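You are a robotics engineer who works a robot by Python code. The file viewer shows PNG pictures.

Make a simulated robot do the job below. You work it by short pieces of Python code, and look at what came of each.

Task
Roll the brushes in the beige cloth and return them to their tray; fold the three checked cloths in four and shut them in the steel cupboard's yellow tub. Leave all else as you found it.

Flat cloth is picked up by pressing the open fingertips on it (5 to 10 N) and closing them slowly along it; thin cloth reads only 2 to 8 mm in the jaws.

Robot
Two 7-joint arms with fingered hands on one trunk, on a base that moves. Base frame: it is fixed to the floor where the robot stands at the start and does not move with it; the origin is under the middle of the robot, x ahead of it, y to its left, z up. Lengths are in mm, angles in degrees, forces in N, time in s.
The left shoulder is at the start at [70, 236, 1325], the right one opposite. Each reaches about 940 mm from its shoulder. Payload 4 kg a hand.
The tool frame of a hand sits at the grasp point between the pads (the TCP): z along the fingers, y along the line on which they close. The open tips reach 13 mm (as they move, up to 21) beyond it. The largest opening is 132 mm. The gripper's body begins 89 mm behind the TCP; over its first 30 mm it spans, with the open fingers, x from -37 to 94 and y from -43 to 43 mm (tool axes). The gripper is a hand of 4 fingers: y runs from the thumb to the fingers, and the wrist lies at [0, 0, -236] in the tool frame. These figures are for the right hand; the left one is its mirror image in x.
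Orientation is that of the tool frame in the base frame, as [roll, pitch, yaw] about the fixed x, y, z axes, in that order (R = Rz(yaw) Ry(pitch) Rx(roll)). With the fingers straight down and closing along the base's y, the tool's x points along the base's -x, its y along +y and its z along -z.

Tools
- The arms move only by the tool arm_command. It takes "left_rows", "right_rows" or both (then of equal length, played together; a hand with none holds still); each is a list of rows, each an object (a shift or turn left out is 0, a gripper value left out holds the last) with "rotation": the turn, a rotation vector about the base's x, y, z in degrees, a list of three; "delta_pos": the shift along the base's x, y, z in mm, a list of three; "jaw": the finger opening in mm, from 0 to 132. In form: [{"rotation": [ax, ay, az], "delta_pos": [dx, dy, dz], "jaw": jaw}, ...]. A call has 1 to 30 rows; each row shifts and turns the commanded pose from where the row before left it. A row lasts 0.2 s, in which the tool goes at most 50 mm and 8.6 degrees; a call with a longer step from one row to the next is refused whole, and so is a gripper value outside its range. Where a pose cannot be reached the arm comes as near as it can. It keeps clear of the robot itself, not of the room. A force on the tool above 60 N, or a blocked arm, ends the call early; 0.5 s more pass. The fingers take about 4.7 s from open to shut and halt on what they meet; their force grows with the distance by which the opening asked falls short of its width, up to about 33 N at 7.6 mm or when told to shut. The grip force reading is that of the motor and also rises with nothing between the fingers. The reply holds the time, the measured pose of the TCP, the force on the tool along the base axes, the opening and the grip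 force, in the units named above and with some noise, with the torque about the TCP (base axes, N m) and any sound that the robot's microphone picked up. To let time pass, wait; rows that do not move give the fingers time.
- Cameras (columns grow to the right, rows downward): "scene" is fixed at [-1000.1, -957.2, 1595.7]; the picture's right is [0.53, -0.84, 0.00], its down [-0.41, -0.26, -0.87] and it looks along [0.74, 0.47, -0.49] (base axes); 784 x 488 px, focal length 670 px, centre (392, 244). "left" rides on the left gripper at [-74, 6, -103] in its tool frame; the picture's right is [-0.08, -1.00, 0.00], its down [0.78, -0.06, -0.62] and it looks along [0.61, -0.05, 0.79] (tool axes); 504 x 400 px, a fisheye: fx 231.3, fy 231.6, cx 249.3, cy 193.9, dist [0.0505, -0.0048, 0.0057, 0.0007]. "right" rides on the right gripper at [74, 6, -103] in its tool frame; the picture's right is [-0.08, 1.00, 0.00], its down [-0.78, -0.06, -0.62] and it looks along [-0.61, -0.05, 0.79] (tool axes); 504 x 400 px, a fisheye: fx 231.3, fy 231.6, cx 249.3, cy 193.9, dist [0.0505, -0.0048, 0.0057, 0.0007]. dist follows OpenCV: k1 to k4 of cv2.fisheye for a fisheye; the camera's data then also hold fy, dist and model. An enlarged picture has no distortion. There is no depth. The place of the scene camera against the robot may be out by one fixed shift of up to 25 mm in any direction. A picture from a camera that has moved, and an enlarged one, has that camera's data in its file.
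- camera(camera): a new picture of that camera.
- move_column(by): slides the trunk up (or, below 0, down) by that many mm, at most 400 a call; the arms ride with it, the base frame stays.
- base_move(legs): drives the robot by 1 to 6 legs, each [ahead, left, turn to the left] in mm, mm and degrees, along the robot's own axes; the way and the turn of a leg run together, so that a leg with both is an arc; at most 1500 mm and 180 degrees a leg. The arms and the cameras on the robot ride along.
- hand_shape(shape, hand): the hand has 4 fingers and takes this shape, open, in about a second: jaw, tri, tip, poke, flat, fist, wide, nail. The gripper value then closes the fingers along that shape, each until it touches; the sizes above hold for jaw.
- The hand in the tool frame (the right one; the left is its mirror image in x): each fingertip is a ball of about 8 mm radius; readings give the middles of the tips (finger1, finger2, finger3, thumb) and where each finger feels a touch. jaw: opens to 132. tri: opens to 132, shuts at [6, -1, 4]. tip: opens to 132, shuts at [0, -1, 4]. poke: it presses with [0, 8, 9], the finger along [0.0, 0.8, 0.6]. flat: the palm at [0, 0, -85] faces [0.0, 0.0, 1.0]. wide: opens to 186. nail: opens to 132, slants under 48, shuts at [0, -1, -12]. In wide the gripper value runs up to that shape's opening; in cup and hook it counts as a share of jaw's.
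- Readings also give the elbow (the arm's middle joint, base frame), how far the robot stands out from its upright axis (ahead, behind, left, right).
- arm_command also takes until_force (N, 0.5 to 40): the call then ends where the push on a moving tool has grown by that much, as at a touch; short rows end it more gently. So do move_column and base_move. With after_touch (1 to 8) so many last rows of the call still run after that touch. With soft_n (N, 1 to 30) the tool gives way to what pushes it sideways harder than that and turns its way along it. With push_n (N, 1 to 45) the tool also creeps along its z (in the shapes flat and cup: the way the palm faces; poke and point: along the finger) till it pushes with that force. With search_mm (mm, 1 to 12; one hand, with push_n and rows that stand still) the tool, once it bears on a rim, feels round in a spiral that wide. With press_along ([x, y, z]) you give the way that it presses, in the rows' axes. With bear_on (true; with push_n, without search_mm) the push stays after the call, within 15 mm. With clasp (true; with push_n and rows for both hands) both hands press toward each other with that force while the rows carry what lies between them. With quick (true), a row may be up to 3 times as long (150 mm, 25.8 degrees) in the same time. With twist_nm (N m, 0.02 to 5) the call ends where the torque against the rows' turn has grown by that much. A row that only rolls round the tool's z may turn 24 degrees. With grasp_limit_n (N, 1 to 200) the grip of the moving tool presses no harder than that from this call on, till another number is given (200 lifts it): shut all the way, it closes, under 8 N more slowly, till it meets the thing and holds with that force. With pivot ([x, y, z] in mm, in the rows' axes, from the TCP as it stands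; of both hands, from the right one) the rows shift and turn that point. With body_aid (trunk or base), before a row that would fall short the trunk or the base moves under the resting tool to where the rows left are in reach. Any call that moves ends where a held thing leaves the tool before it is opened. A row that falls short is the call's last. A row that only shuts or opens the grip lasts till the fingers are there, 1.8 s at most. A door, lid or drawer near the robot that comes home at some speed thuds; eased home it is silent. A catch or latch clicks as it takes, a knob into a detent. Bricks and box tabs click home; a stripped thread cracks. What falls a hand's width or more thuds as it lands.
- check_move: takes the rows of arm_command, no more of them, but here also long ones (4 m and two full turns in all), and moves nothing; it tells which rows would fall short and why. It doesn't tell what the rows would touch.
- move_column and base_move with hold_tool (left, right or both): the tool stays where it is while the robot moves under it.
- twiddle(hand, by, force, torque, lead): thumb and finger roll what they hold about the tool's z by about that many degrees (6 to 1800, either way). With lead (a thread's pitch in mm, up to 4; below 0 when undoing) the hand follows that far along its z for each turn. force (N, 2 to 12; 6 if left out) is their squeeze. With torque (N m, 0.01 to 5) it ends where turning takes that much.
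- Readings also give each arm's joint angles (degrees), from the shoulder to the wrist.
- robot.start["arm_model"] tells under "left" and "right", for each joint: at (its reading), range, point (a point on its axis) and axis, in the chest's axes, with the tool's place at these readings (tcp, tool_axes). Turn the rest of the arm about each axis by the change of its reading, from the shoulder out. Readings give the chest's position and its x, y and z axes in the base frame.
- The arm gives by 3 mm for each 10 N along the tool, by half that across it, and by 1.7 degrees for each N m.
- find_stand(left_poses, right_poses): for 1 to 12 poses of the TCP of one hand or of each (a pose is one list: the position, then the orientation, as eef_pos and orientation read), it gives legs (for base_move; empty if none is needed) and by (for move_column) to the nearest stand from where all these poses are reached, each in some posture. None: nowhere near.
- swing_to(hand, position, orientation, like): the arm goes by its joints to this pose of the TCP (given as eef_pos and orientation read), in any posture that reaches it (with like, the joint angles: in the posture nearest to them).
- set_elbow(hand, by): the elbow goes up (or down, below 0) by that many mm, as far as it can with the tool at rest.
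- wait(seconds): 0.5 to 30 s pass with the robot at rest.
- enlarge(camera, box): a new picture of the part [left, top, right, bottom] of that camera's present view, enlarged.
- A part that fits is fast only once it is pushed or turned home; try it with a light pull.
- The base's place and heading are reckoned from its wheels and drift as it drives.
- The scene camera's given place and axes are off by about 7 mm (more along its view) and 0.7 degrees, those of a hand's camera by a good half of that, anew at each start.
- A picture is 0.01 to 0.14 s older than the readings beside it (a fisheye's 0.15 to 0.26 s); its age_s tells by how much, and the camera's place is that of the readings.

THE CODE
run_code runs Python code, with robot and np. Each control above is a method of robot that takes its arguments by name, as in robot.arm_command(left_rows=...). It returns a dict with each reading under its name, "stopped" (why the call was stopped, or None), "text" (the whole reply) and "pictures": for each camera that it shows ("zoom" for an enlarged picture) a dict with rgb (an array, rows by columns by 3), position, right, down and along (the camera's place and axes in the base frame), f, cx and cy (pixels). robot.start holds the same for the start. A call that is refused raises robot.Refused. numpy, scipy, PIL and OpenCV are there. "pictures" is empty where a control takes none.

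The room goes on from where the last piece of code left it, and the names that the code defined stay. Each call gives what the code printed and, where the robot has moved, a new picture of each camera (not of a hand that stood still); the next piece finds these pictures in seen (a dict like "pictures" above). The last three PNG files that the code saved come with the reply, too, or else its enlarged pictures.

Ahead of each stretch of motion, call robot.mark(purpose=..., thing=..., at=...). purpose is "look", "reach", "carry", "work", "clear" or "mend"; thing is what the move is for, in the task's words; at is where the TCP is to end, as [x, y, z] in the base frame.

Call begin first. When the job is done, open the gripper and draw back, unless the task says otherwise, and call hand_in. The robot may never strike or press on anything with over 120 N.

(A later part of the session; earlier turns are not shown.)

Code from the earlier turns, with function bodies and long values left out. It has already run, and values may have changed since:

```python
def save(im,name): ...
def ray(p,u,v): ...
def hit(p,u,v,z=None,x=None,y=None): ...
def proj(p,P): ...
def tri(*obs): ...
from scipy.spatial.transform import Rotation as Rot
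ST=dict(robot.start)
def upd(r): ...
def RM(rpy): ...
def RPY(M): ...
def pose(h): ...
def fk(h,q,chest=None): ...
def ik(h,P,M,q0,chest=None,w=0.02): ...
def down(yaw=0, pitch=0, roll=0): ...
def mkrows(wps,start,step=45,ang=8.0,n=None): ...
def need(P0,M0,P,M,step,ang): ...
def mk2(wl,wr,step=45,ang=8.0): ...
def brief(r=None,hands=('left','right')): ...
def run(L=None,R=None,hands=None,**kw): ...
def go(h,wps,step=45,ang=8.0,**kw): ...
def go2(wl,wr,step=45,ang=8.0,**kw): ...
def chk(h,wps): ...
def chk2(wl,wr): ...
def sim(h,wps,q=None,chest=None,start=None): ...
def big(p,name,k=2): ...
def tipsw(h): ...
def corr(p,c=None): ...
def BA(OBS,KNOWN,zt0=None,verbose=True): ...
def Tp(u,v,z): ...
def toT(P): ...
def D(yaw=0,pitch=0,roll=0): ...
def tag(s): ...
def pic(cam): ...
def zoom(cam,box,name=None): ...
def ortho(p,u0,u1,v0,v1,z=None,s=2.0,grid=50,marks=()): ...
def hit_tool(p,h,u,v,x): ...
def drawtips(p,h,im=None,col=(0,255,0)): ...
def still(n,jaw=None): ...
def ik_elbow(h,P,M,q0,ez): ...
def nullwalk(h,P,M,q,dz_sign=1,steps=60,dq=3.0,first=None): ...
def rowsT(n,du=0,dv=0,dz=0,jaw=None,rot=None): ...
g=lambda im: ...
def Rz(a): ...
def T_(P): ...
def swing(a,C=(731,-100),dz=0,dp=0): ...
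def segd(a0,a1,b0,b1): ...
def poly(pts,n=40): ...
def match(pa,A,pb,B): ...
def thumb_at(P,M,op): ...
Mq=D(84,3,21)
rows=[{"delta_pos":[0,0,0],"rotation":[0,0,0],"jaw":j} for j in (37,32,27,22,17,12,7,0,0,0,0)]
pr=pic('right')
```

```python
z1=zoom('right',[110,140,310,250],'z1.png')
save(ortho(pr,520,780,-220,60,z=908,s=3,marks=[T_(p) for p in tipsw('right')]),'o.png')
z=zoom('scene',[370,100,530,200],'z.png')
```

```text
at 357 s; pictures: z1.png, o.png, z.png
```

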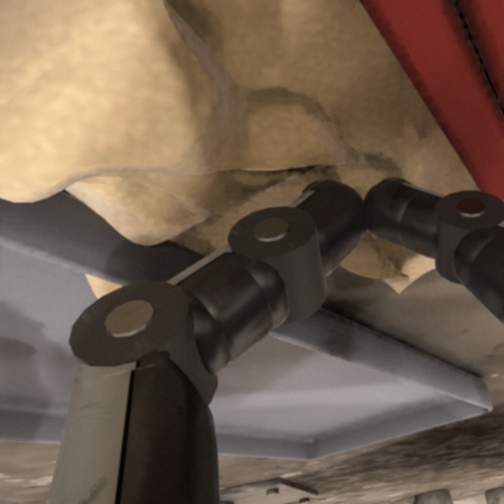

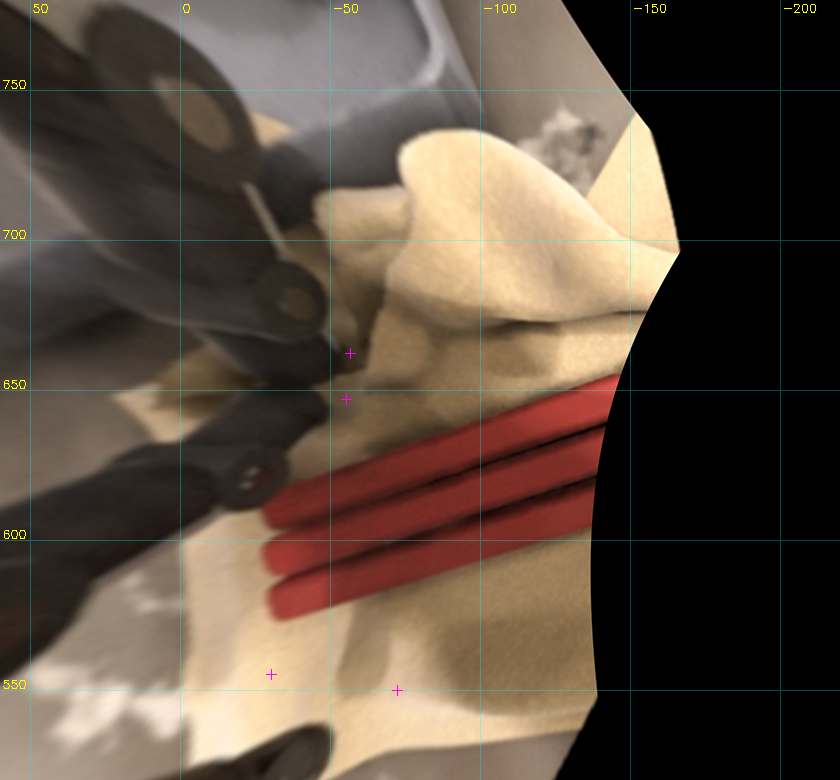

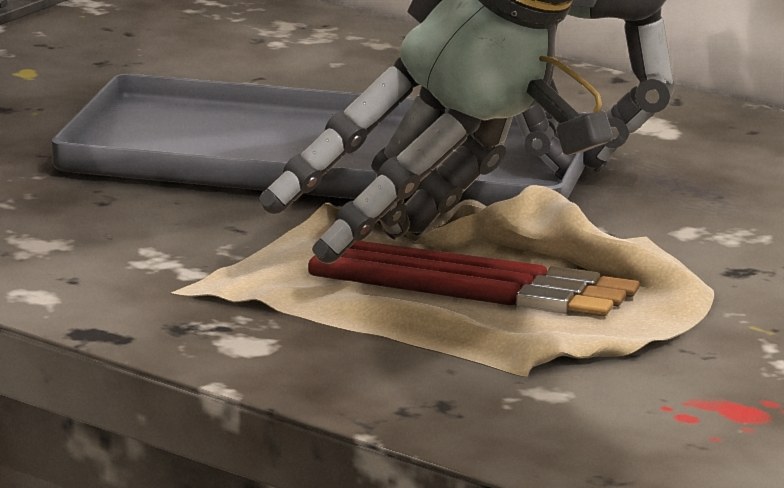

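```python
Mq=D(80,3,19)
r=go('right',[(Tp(645,-52,924),Mq,15,4),(Tp(644,-50,918),Mq,15,2)])
r=run(R=still(3),push_n=9,press_along=[0,0,-1])
print(T_(pose('right')[0]),[T_(p) for p in tipsw('right')],ST['right_touch'])
r=run(R=rowsT(8,du=-45,dv=6),push_n=9,press_along=[0,0,-1]); brief(None,['left'])
print(T_(pose('right')[0]),[T_(p) for p in tipsw('right')],ST['right_touch'])
pr=pic('right'); big(pr,'r.png')
z2=zoom('left',[150,205,300,330],'z2.png')
z=zoom('scene',[400,110,520,185],'z.png')
```

```text
r p [633.1, -127.2, 918.9] o [179.5, 19.1, -106.3] F [0.3, -0.2, 1.2] op 15.0 g 0.0 q [66, 0, -96, 60, -55, -9, -26]
  > right joints allow a turn about the tool's z of: [250.0, -180.0]
  > stops so far: 1, the hardest at 64 N
r p [633.9, -127.2, 917.9] o [179.9, 19.3, -106.2] F [1.3, -0.7, 8.6] op 15.8 g 0.1 q [66, 0, -96, 60, -54, -10, -26]
  > right joints allow a turn about the tool's z of: [250.0, -180.0]
  > stops so far: 1, the hardest at 64 N
[644.6 -50.1 917.9] [array([539.3, -59.1, 922.5]), array([630.4, -46.6, 912.6]), array([545.9, -16.3, 937.1]), array([660.5, -51.4, 914.7])] [None, [4.5, 26.4, 3.8], None, [5.5, -18.0, 13.6]]
r p [590.4, -115.9, 916.8] o [179.9, 19.4, -106.2] F [2.3, -1.0, 5.5] op 13.5 g 0.1 q [64, 3, -96, 70, -55, -16, -21]
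  > right joints allow a turn about the tool's z of: [240.0, -190.0]
  > stops so far: 1, the hardest at 64 N
l p [790.7, -177.1, 924.3] o [178.3, -0.7, -164.0] F [-0.5, 0.2, -1.1] op 2.0 g 33.0 q [57, -12, -5, 16, 14, -75, 112]
[600.  -44.1 916.8] [array([494.7, -53.1, 921.3]), array([586.3, -39.9, 911.5]), array([501.3, -10.3, 936. ]), array([612. , -44.9, 915. ])] [None, [5.1, 14.9, 10.7], None, [6.1, -14.2, 12.9]]
at 362 s; pictures: scene, right, r.png, z2.png, z.png
```

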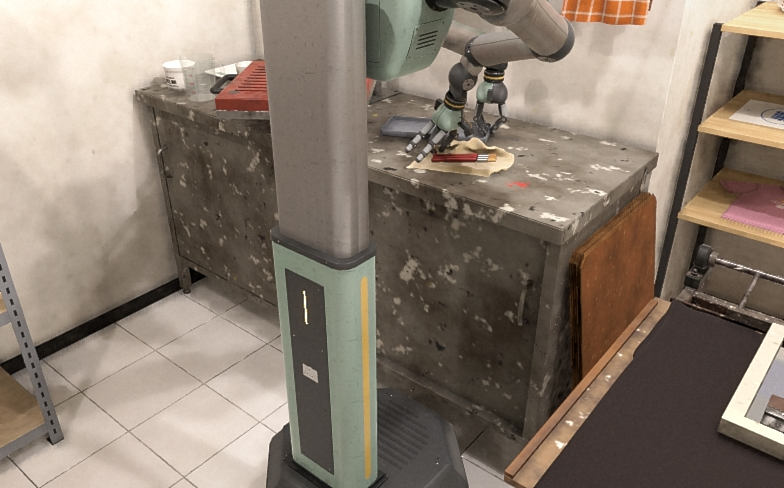

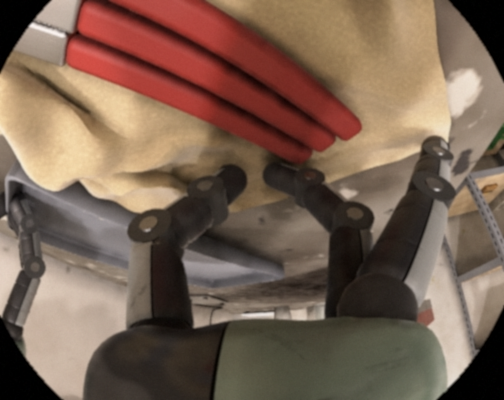

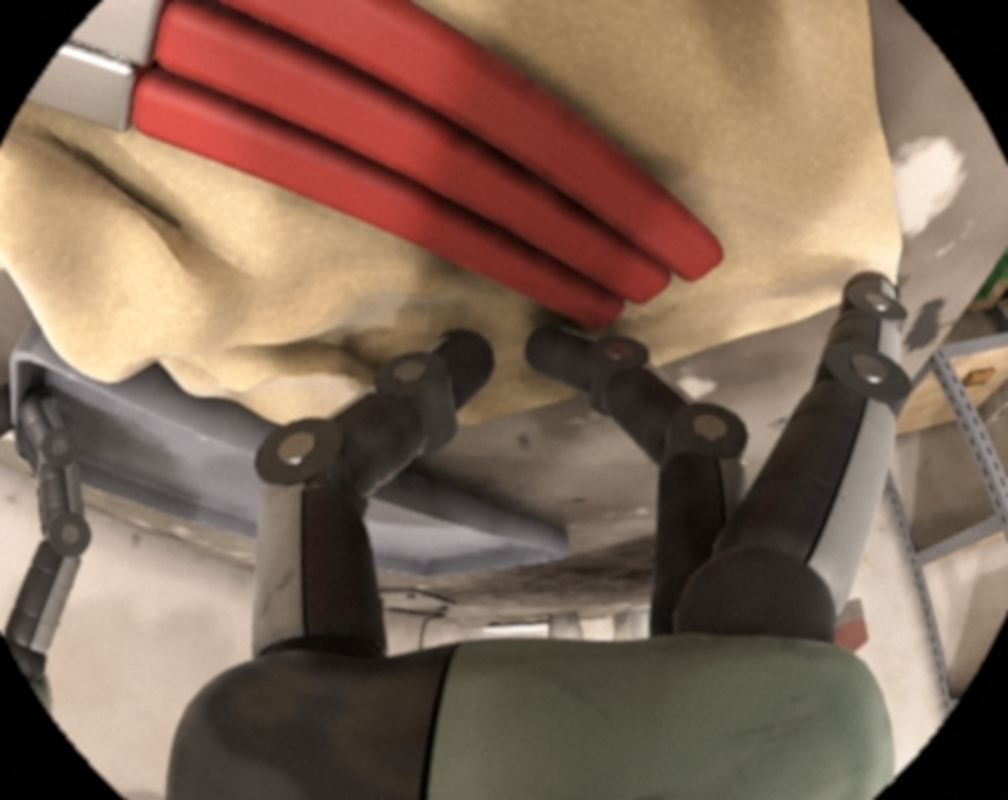

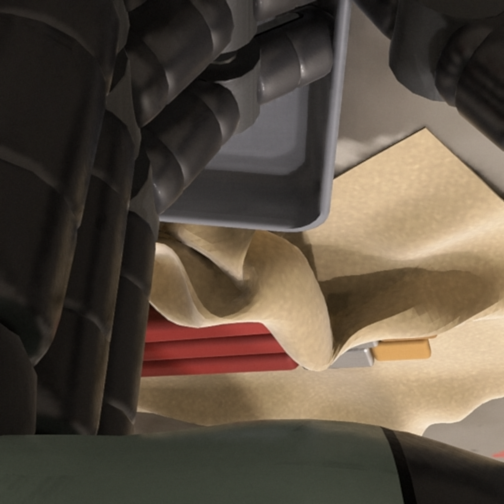

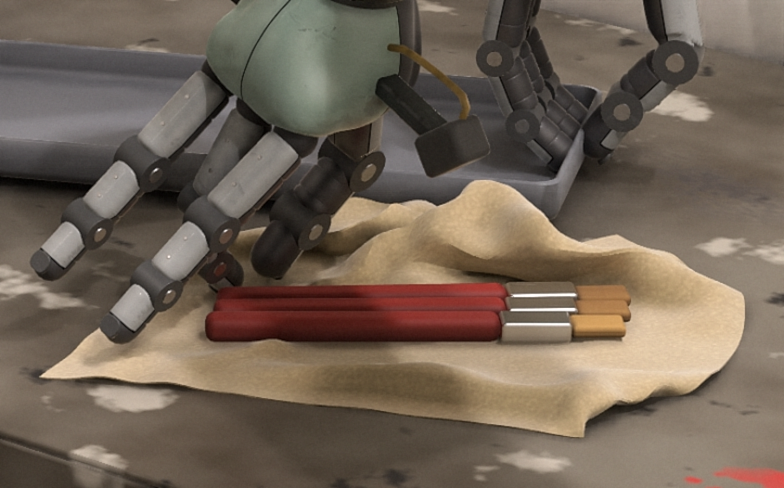

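```python
r=run(R=rowsT(6,du=-30,dv=3)+still(2),push_n=10,press_along=[0,0,-1]); brief(None,['left'])
print(T_(pose('right')[0]),[T_(p) for p in tipsw('right')],ST['right_touch'])
pr=pic('right'); big(pr,'r.png')
z2=zoom('left',[60,170,300,360],'z2.png')
z=zoom('scene',[400,110,520,185],'z.png')
```

```text
r p [562.2, -109.4, 917.7] o [-179.7, 19.5, -106.2] F [3.5, -0.9, 9.0] op 14.5 g 0.1 q [63, 4, -96, 77, -55, -20, -18]
  > right joints allow a turn about the tool's z of: [230.0, -190.0]
  > stops so far: 1, the hardest at 64 N
l p [790.5, -177.1, 924.3] o [178.3, -0.7, -164.0] F [-0.7, 0.1, -1.0] op 2.0 g 32.7 q [57, -12, -5, 16, 14, -75, 112]
[571.3 -41.1 917.7] [array([465.9, -49.8, 921.5]), array([555.2, -36.2, 911.7]), array([472.5,  -7.1, 936.3]), array([588.7, -42.7, 914.2])] [None, None, None, [5.9, -19.4, 14.4]]
at 364 s; pictures: scene, right, r.png, z2.png, z.png
```

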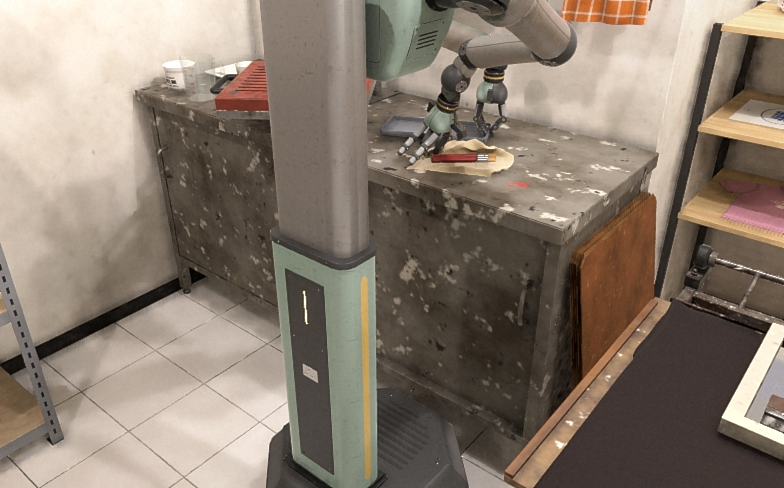

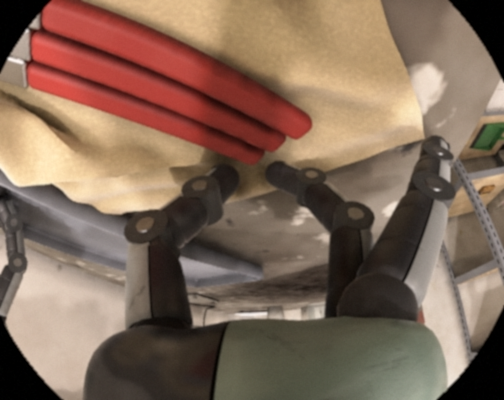

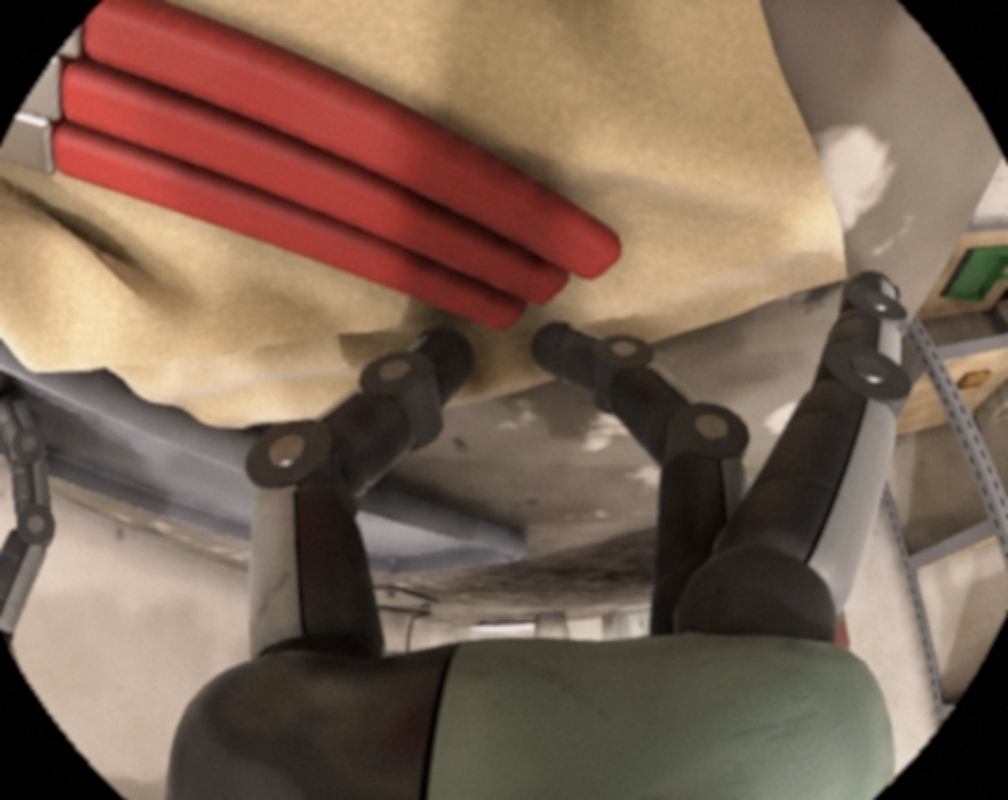

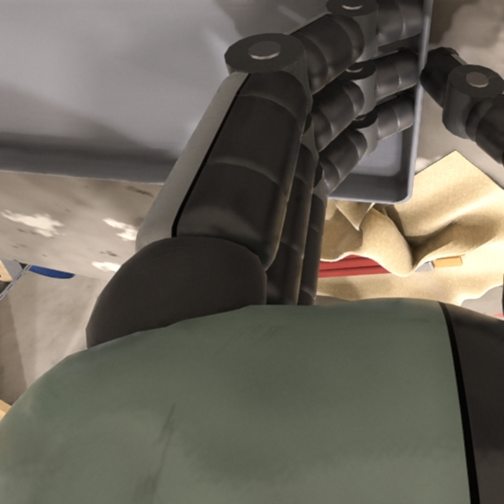

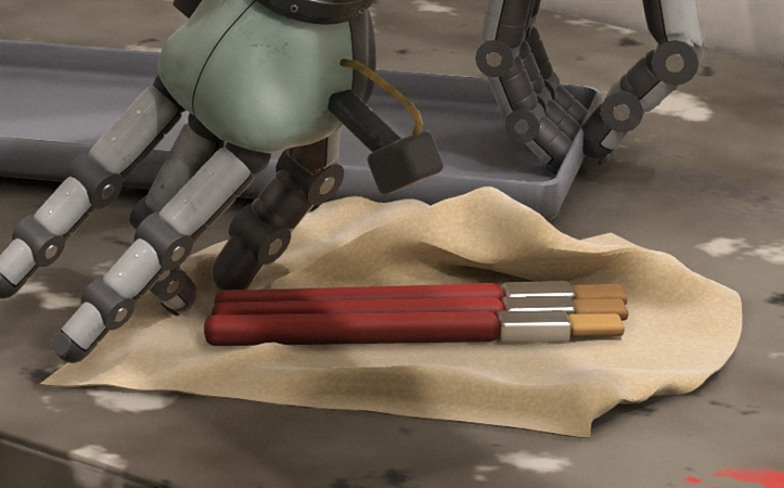

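```python
z=zoom('scene',[370,100,530,200],'z.png')
save(ortho(z,420,820,-330,220,z=905,s=1.6),'o.png')
PL,ML=pose('left')
th=24.6; ax=Tp(-np.sin(np.radians(th)),np.cos(np.radians(th)),0); nin=Tp(np.cos(np.radians(th)),np.sin(np.radians(th)),0)
E0=Tp(733,-106,912)
def tipped(a,shift=(0,0,0)):
    R=Rot.from_rotvec(-ax*a,degrees=True).as_matrix()
    return E0+R@(PL-E0)+Tp(*shift), R@ML
for a in (20,40,60,70):
    P,M=tipped(a); print(a,T_(P),T_(P-236*M[:,2]))
wl=[(*tipped(a),None) for a in (20,40,60,70)]+[(*tipped(70,(50,20,0)),None)]
q=sim('left',wl)
Mr=D(90,0,25)
wr=[(Tp(540,-150,960),D(85,0,30),None),(Tp(545,-215,930),Mr,None)]+[(Tp(545,-215,918),Mr,None)]*3
q=sim('right',wr[:3])
chk2([(None,None,None)]*3+wl,wr[:3]+[wr[2]]*5)
```

```text
20 [798.  -84.5 949.9] [ 729.9 -123.5 1172.4]
40 [782.5 -91.6 970.8] [ 649.5 -160.3 1153.3]
60 [ 761.4 -101.3  984.7] [ 579.8 -192.2 1105. ]
70 [ 749.5 -106.7  988.5] [ 551.8 -205.1 1071.6]
left [ 782. -180.  950.] [ 36.  -7. -29.  58.  32. -80. 110.] 0.1 0.0 elbow [ 398.  -50. 1183.]
left [ 766. -185.  971.] [ 32.   2. -54.  70.  50. -74. 115.] 0.0 0.0 elbow [ 382.   -4. 1161.]
left [ 744. -192.  985.] [ 34.   3. -77.  67.  76. -64. 113.] 0.0 0.0 elbow [ 382.   -7. 1162.]
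left [ 731. -196.  988.] [ 29.  -2. -76.  61.  82. -49. 110.] 0.2 0.0 elbow [ 354.  -30. 1148.]
left [ 783. -182.  988.] [ 32.  -1. -71.  55.  71. -48. 118.] 0.0 0.0 elbow [ 373.  -29. 1159.]
right [ 518. -214.  960.] [ 62.  31. -93. 102. -48. -13. -27.] 0.0 0.0 elbow [ 384. -619. 1298.]
right [ 515. -279.  930.] [ 63.  36. -97. 101. -48. -12. -36.] 0.0 0.0 elbow [ 369. -644. 1306.]
right [ 515. -279.  918.] [ 62.  35. -97.  99. -47. -12. -37.] 0.0 0.0 elbow [ 369. -641. 1300.]
every row is in reach
left fingertips at the last pose, as now bent (base frame): [[791.0, -176.0, 1010.0], [782.0, -178.0, 989.0], [776.0, -181.0, 967.0], [787.0, -192.0, 988.0]]
right fingertips at the last pose, as now bent (base frame): [[408.0, -292.0, 915.0], [498.0, -275.0, 908.0], [412.0, -251.0, 934.0], [530.0, -280.0, 910.0]]
at 364 s; pictures: scene, z.png, o.png
```

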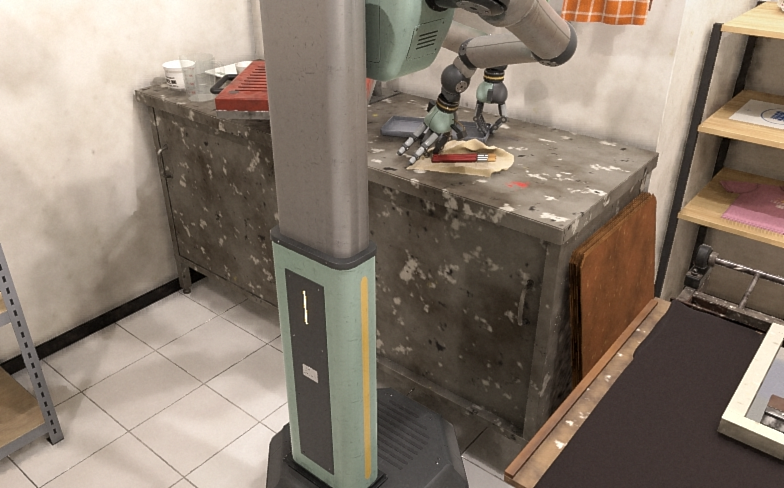

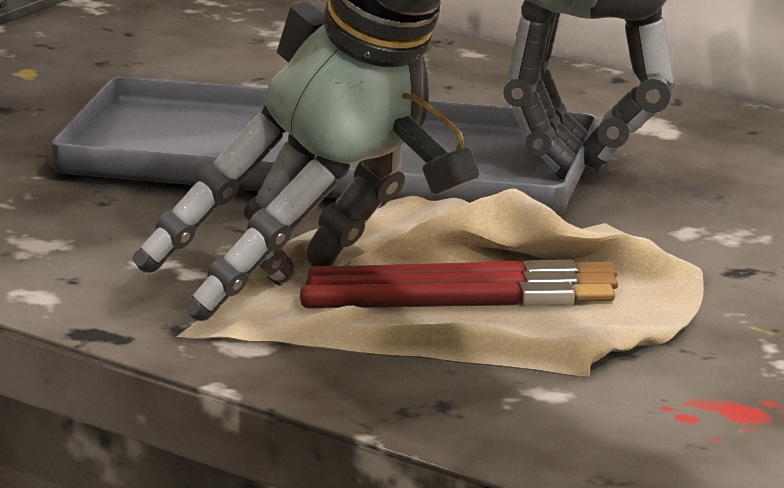

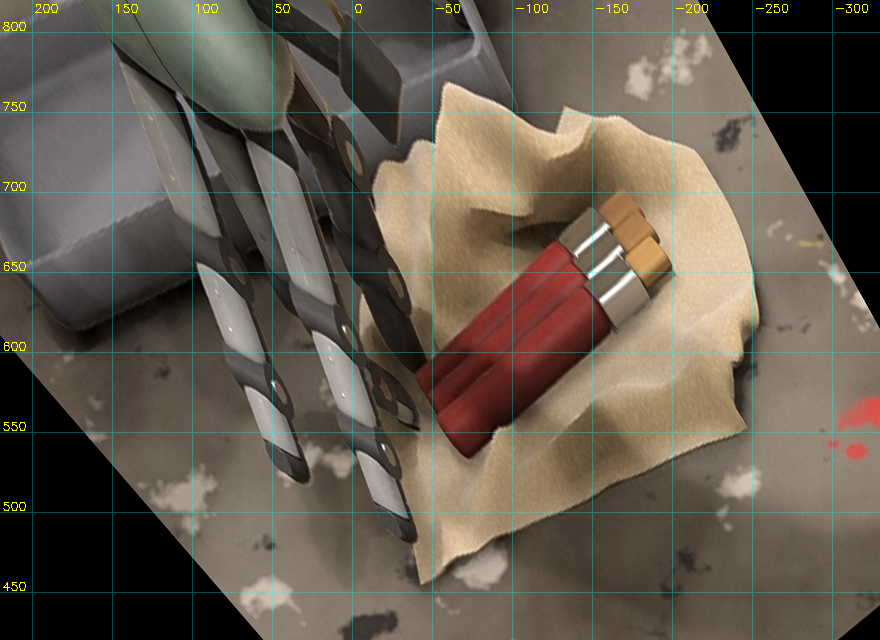

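```python
Mr=D(55,10,38)
wr=[(Tp(565,-45,940),D(75,3,24),None,2),(Tp(525,-120,942),Mr,None,3),(Tp(522,-132,926),Mr,None,2)]
Pf=Tp(522,-132,916)
print('cam',T_(Pf+Mr@np.array([74,6,-103])),'idle',T_(Pf+Mr@np.array([23,100,-13])),'wrist',T_(Pf-236*Mr[:,2]))
wl=[(*tipped(a),None) for a in (20,40,60,70)]+[(*tipped(70,(50,20,0)),None)]
r=chk2([(None,None,None)]*4+wl,wr+[(Pf,Mr,None)]*6)
if 'every row' in r['text']:
    robot.mark(purpose='mend',thing='beige cloth caught in the tray',at=Pf.tolist())
    r=go('right',wr)
    r=go('right',[(Tp(522,-132,906),Mr,None,5)],until_force=4)
    r=run(R=still(2),push_n=8,press_along=[0,0,-1],bear_on=True)
    print(T_(pose('right')[0]),[T_(p) for p in tipsw('right')],ST['right_touch'])
    z=zoom('scene',[370,100,530,200],'z.png')
```

```text
cam [ 467.4 -240.5  953. ] idle [ 422.4 -109.7  932.9] wrist [ 489.7 -277.3 1099.1]
every row is in reach
left fingertips at the last pose, as now bent (base frame): [[791.0, -176.0, 1010.0], [782.0, -178.0, 989.0], [776.0, -181.0, 967.0], [787.0, -192.0, 988.0]]
right fingertips at the last pose, as now bent (base frame): [[402.0, -158.0, 929.0], [489.0, -182.0, 910.0], [427.0, -131.0, 956.0], [514.0, -202.0, 905.0]]
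r p [499.9, -194.0, 921.1] o [164.4, 36.4, -133.6] F [0.1, -0.1, 0.9] op 16.0 g 0.0 q [47, 35, -90, 103, -31, -21, -18]
  > right joints allow a turn about the tool's z of: [230.0, -180.0]
  > stops so far: 1, the hardest at 64 N
STOPPED: stopped in row 3 (right hand): the force on the tool changed by as much as was asked; the commanded pose now lies on the row's line, as far along as the tool got
r p [500.3, -193.9, 920.8] o [164.7, 36.5, -133.4] F [-0.5, -0.1, 1.2] op 16.2 g 0.1 q [47, 35, -90, 103, -31, -21, -18]
  > right joints allow a turn about the tool's z of: [240.0, -180.0]
  > stops so far: 1, the hardest at 64 N
  > stopped in row 3 (right hand): the force on the tool changed by as much as was asked; the commanded pose now lies on the row's line, as far along as the tool got
r p [501.3, -194.1, 919.8] o [164.9, 36.7, -133.4] F [0.5, -0.9, 6.1] op 16.8 g 0.0 q [47, 35, -90, 103, -30, -21, -18]
  > right joints allow a turn about the tool's z of: [240.0, -180.0]
  > stops so far: 1, the hardest at 64 N
[ 521.  -132.5  919.8] [array([ 419.3, -109.1,  937.4]), array([ 506.7, -122.4,  919.6]), array([440.8, -79.1, 964.4]), array([ 535.2, -137.7,  914.5])] [None, None, None, [5.3, -17.9, 13.8]]
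at 368 s; pictures: scene, right, z.png
```

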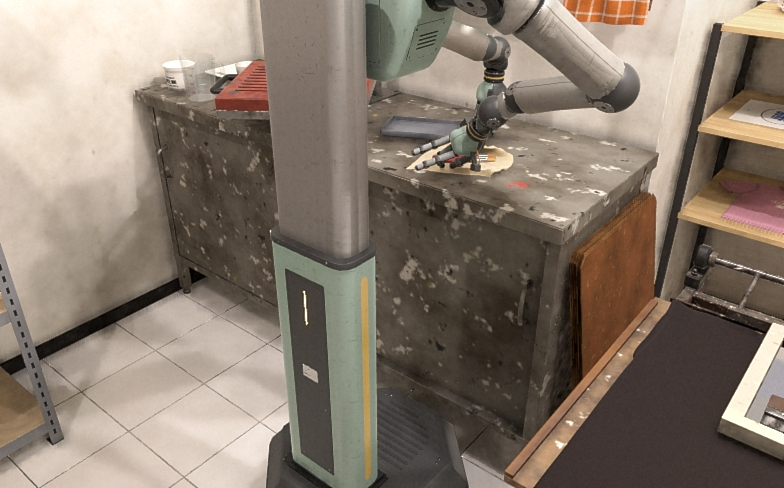

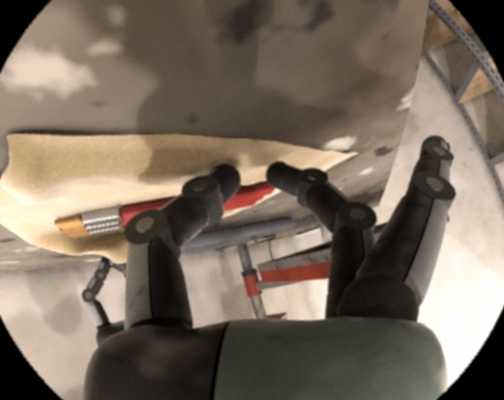

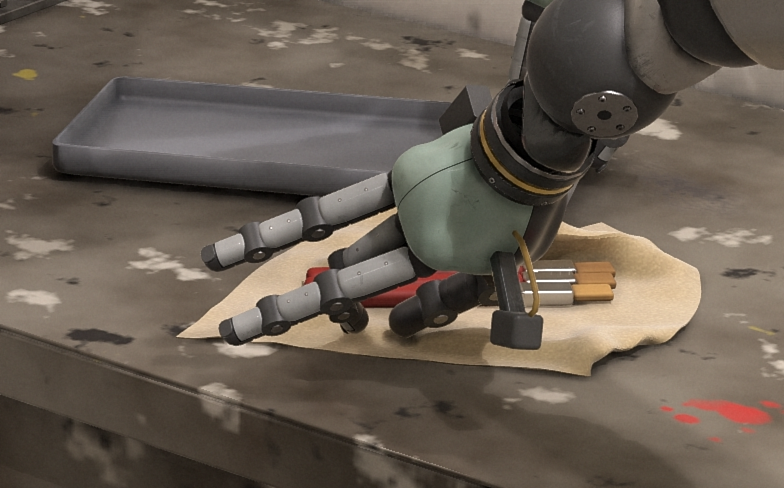

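```python
def sh(d,z=0): return (d*np.cos(np.radians(th)),d*np.sin(np.radians(th)),z)
wl=[(*tipped(15,sh(6,2)),None,3),(*tipped(35,sh(16,3)),None,4),(*tipped(60,sh(28,3)),None,5)]
r=chk('left',wl)
if 'every row' in r['text']:
    robot.mark(purpose='mend',thing='beige cloth caught in the tray',at=wl[-1][0].tolist())
    r=go('left',wl,until_force=4); brief(None,['right'])
    print(T_(pose('left')[0]))
    pl=pic('left'); big(pl,'l.png')
    z=zoom('scene',[370,90,530,190],'z.png')
    z1=zoom('right',[100,170,300,330],'z1.png')
```

```text
every row is in reach
left fingertips at the last pose, as now bent (base frame): [[782.0, -176.0, 1007.0], [770.0, -179.0, 988.0], [760.0, -183.0, 967.0], [775.0, -194.0, 987.0]]
l p [768.3, -182.2, 989.2] o [176.1, 59.2, -165.1] F [-0.7, 0.1, -1.2] op 1.5 g 32.4 q [39, 7, -81, 68, 66, -69, 125]
  > left joints allow a turn about the tool's z of: [360.0, 0.0]
  > stops so far: 1, the hardest at 64 N
r p [500.4, -193.6, 920.4] o [164.9, 36.7, -133.3] F [-2.3, -1.1, 8.4] op 16.0 g 0.1 q [47, 34, -90, 103, -30, -21, -18]
[784.6 -88.6 989.2]
at 372 s; pictures: scene, left, l.png, z.png, z1.png
```

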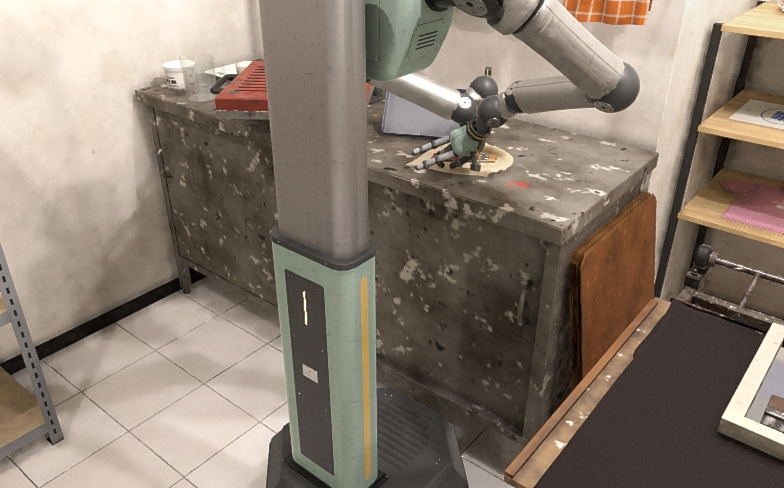

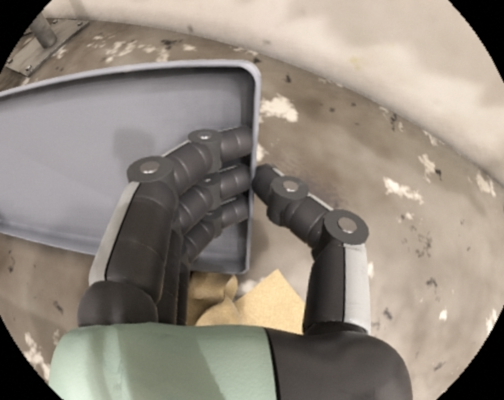

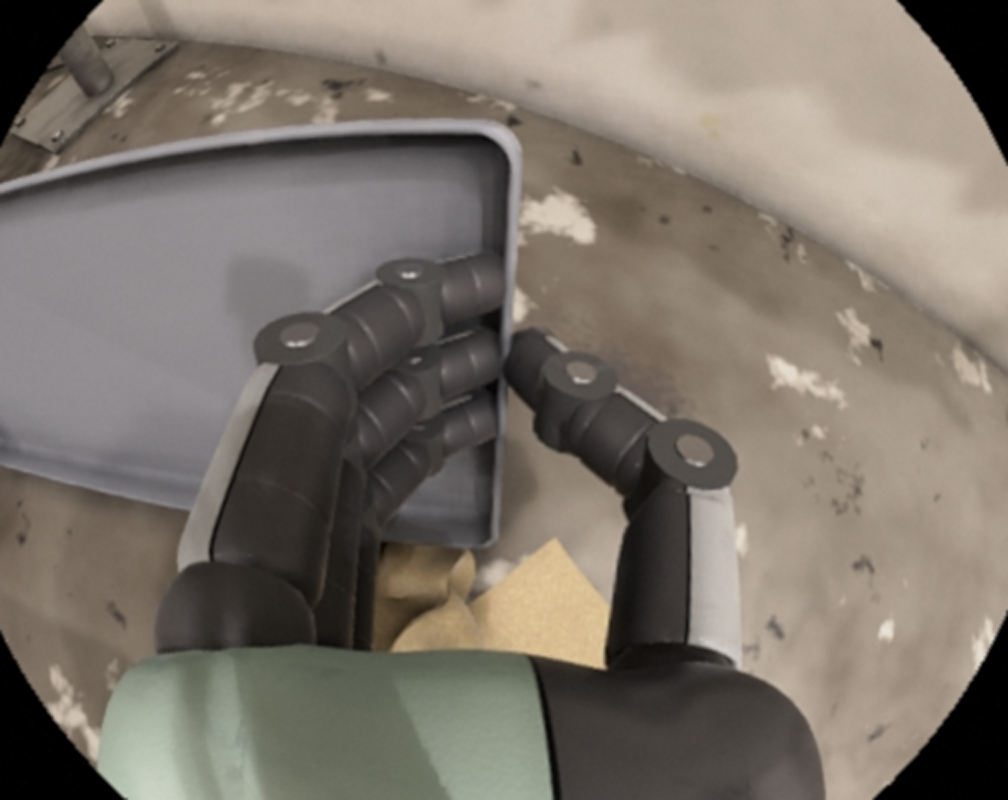

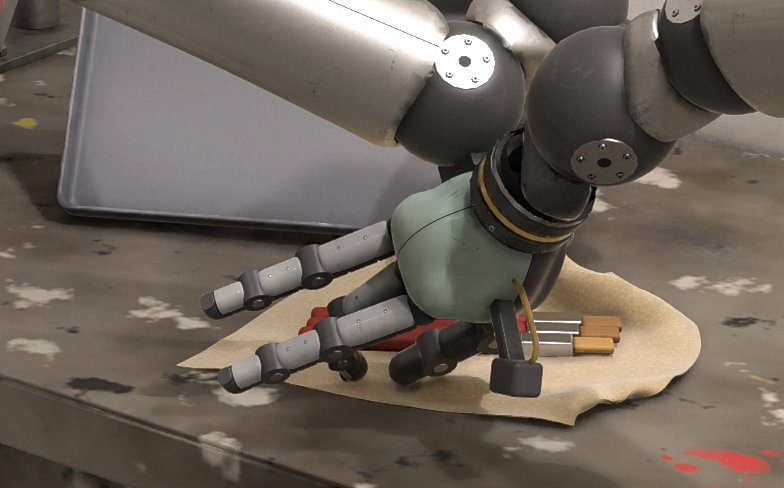

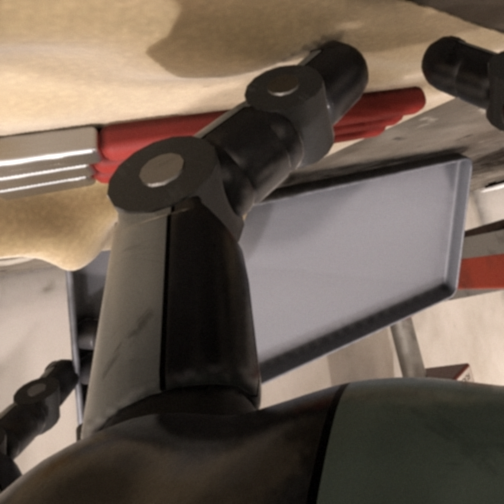

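```python
P,M=pose('left')
wl=[(P+Tp(85,20,2),M,None,12)]
r=chk('left',wl)
if 'every row' in r['text']:
    r=go('left',wl,until_force=4); brief(None,['right'])
    print(T_(pose('left')[0]))
    pl=pic('left'); big(pl,'l.png')
    z=zoom('scene',[370,90,530,190],'z.png')
    z1=zoom('right',[60,170,300,330],'z1.png')
```

```text
every row is in reach
left fingertips at the last pose, as now bent (base frame): [[869.0, -166.0, 1009.0], [857.0, -169.0, 989.0], [845.0, -174.0, 970.0], [861.0, -184.0, 989.0]]
l p [854.3, -173.7, 990.9] o [175.4, 59.1, -165.8] F [-0.4, -0.2, -1.2] op 1.8 g 32.9 q [41, 2, -65, 52, 45, -58, 132]
  > left joints allow a turn about the tool's z of: [360.0, -70.0]
  > stops so far: 1, the hardest at 64 N
r p [500.7, -193.5, 920.1] o [165.0, 36.8, -133.3] F [-0.7, -1.5, 9.1] op 16.5 g 0.1 q [47, 35, -90, 103, -30, -21, -18]
[869.  -69.8 990.9]
at 376 s; pictures: scene, left, l.png, z.png, z1.png
```

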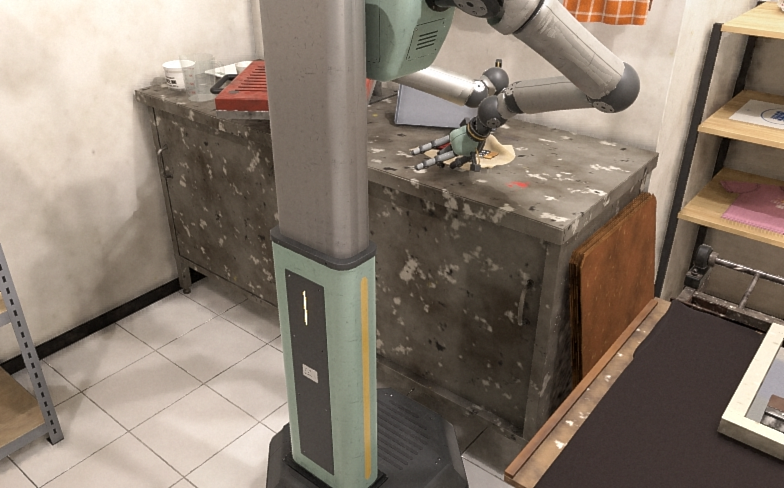

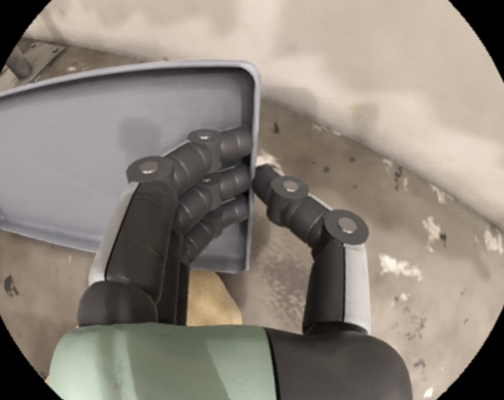

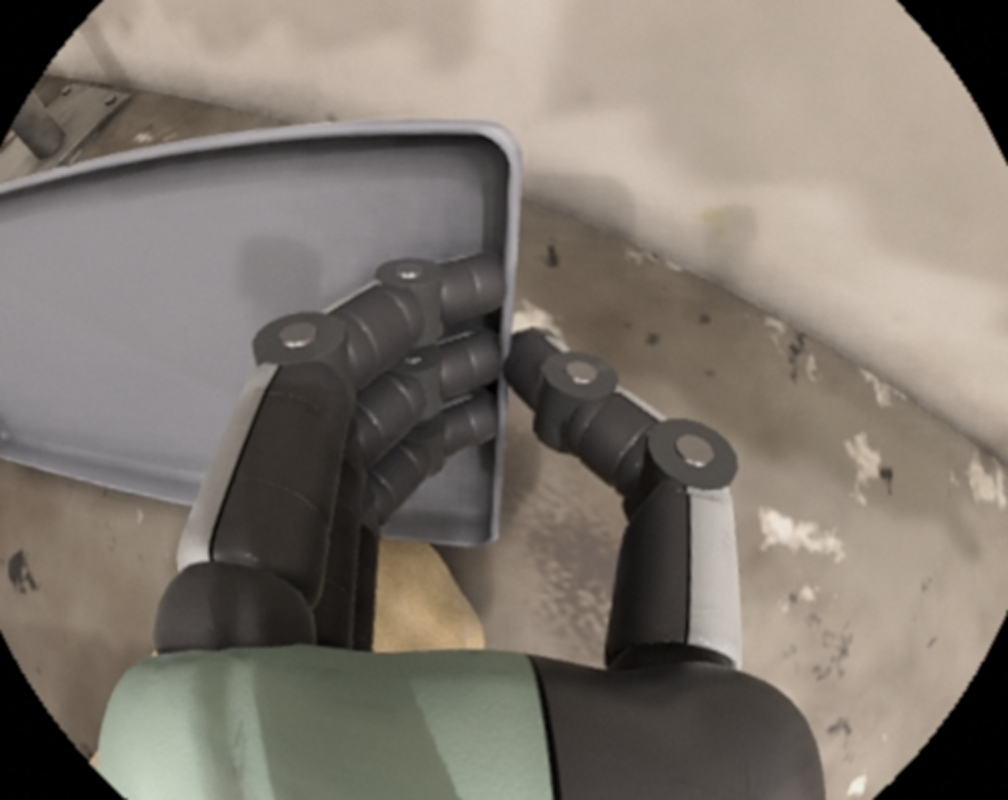

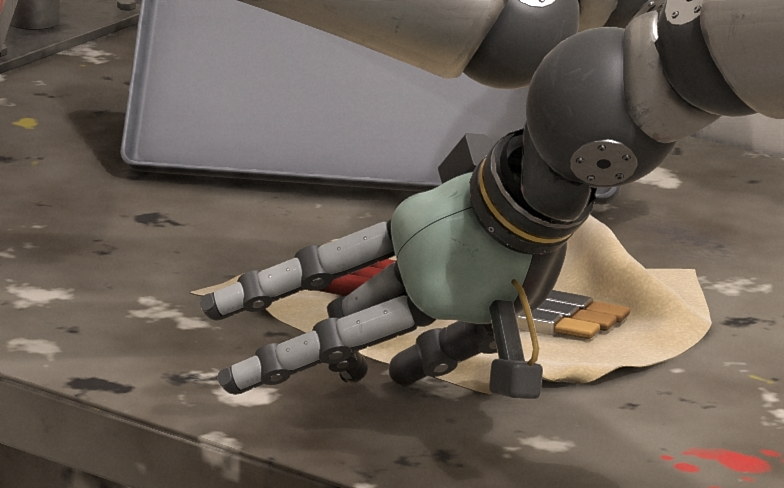

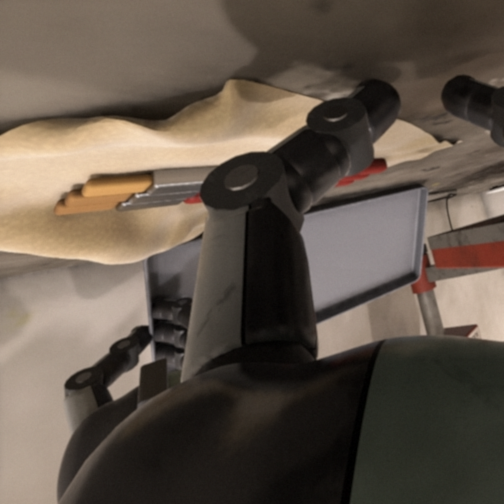

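```python
wr=[(Tp(520,-150,950),D(60,8,36),None,2),(Tp(545,-330,985),D(85,0,18),None,5)]
r=chk('right',wr)
if 'every row' in r['text']:
    robot.mark(purpose='clear',thing='beige cloth',at=wr[-1][0].tolist())
    r=go('right',wr)
    z=zoom('scene',[385,85,535,180],'z.png')
    z3=zoom('scene',[435,110,495,148],'z3.png')
```

```text
every row is in reach
right fingertips at the last pose, as now bent (base frame): [[396.0, -397.0, 989.0], [485.0, -388.0, 977.0], [404.0, -354.0, 1003.0], [517.0, -396.0, 977.0]]
r p [500.4, -393.4, 981.2] o [178.3, 17.6, -102.5] F [0.0, -0.1, -0.7] op 16.5 g 0.0 q [67, 50, -92, 111, -61, -11, -30]
  > right joints allow a turn about the tool's z of: [210.0, -150.0]
  > stops so far: 1, the hardest at 64 N
at 378 s; pictures: scene, right, z.png, z3.png
```

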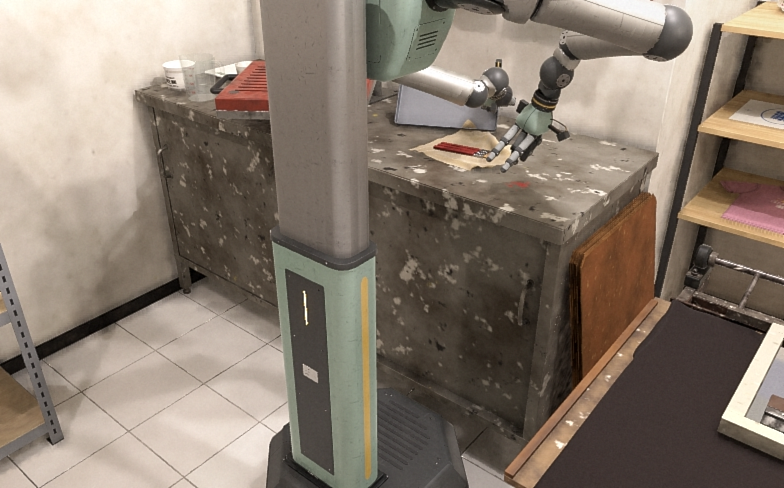

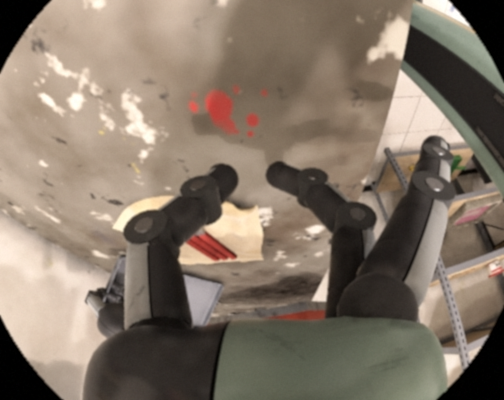

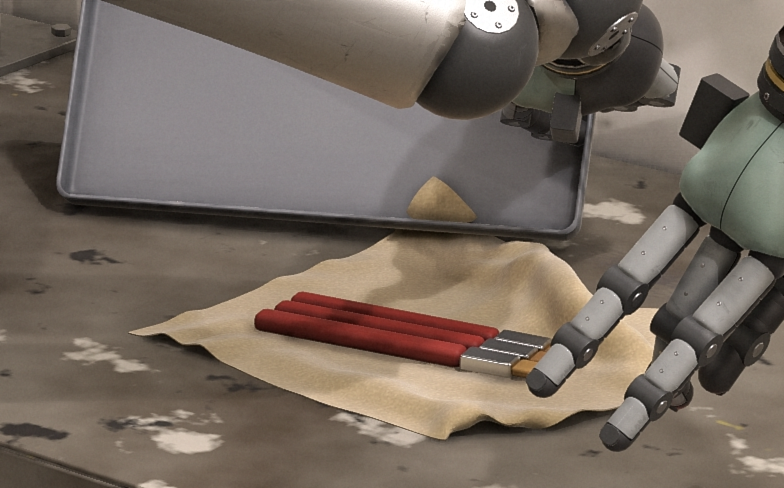

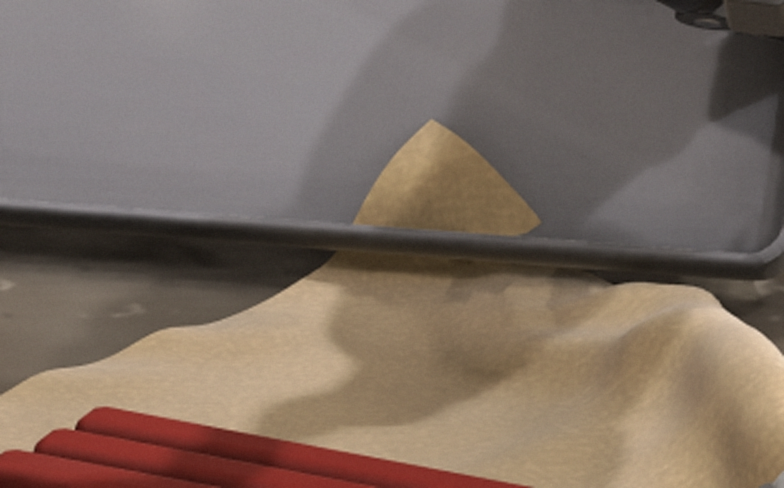

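```python
z=zoom('scene',[385,100,545,200],'z.png')
save(ortho(z,440,900,-340,160,z=905,s=1.6),'o.png')
z1=zoom('right',[100,170,290,300],'z1.png')
save(ortho(z1,440,900,-340,160,z=905,s=1.6),'o2.png')
```

```text
at 378 s; pictures: o.png, z1.png, o2.png
```

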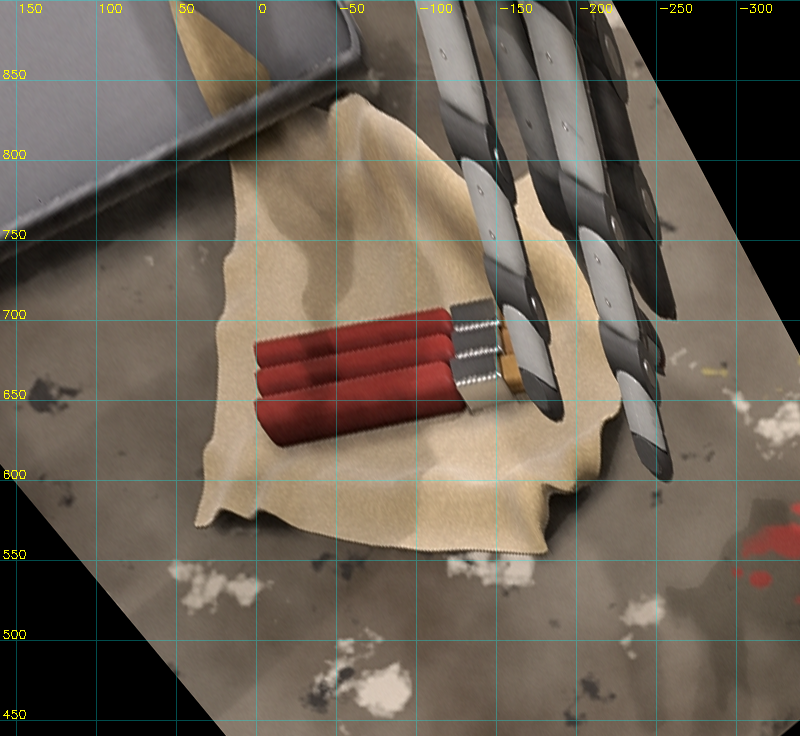

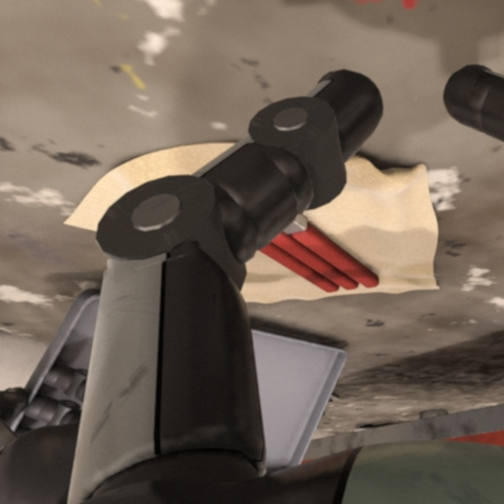

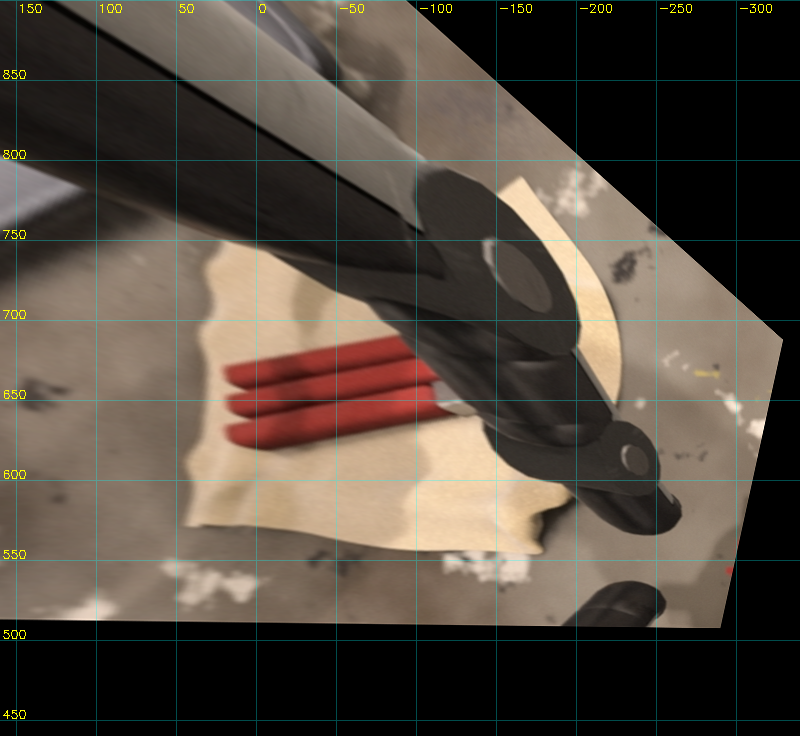

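```python
robot.mark(purpose='reach',thing='beige cloth',at=Tp(592,-158,920).tolist())
r=upd(robot.hand_shape(shape='jaw',hand='right'))
S5=(110,32,4)
wl=[(*tipped(40,S5),None),(*tipped(22,S5),None),(*tipped(22,S5),None)]
Mc=D(110,0,0)
wr=[(Tp(555,-290,990),D(92,0,12),42,6),(Tp(585,-185,970),D(106,0,3),42,6),(Tp(592,-160,945),Mc,42,5)]
r=chk2(wl+[wl[-1]],wr+[(Tp(592,-160,919),Mc,42)])
if 'every row' in r['text']:
    r=go2(wl,wr)
    pr=pic('right'); big(pr,'r.png')
    save(ortho(pr,480,760,-300,0,z=906,s=2.5,marks=[T_(p) for p in tipsw('right')]),'o.png')
    z=zoom('scene',[385,100,545,200],'z.png')
```

```text
left hand would fall short: row 12 (row 12: the arm is stretched; short by 4.0 mm and 3.0 degrees; the last pose is in reach with the trunk moved by -50.0 mm; with body_aid the robot looks for a place from which the rows are in reach)
left fingertips at the last pose, as now bent (base frame): [[915.0, -152.0, 962.0], [894.0, -158.0, 954.0], [874.0, -165.0, 945.0], [898.0, -173.0, 954.0]]
right fingertips at the last pose, as now bent (base frame): [[501.0, -270.0, 915.0], [500.0, -246.0, 914.0], [491.0, -225.0, 915.0], [639.0, -213.0, 915.0]]
at 379 s; pictures: scene, right
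```

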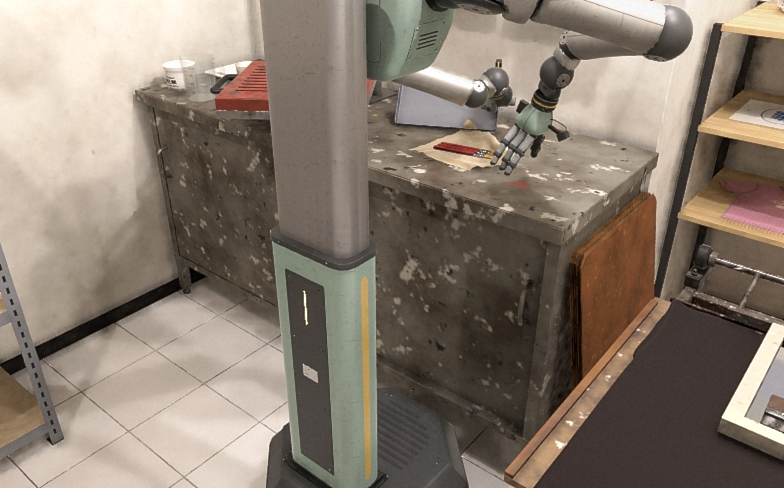

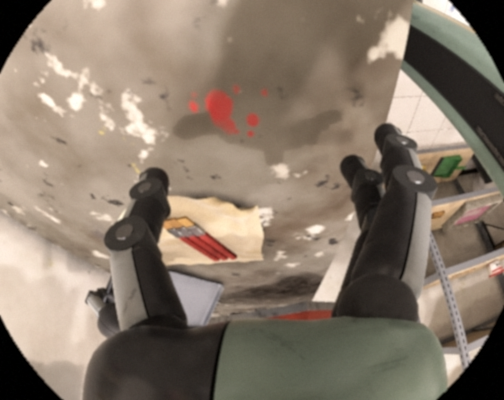

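```python
z1=zoom('right',[150,175,280,275],'z1.png')
save(ortho(z1,480,860,-300,100,z=905,s=2),'o2.png')
```

```text
at 379 s; pictures: z1.png, o2.png
```

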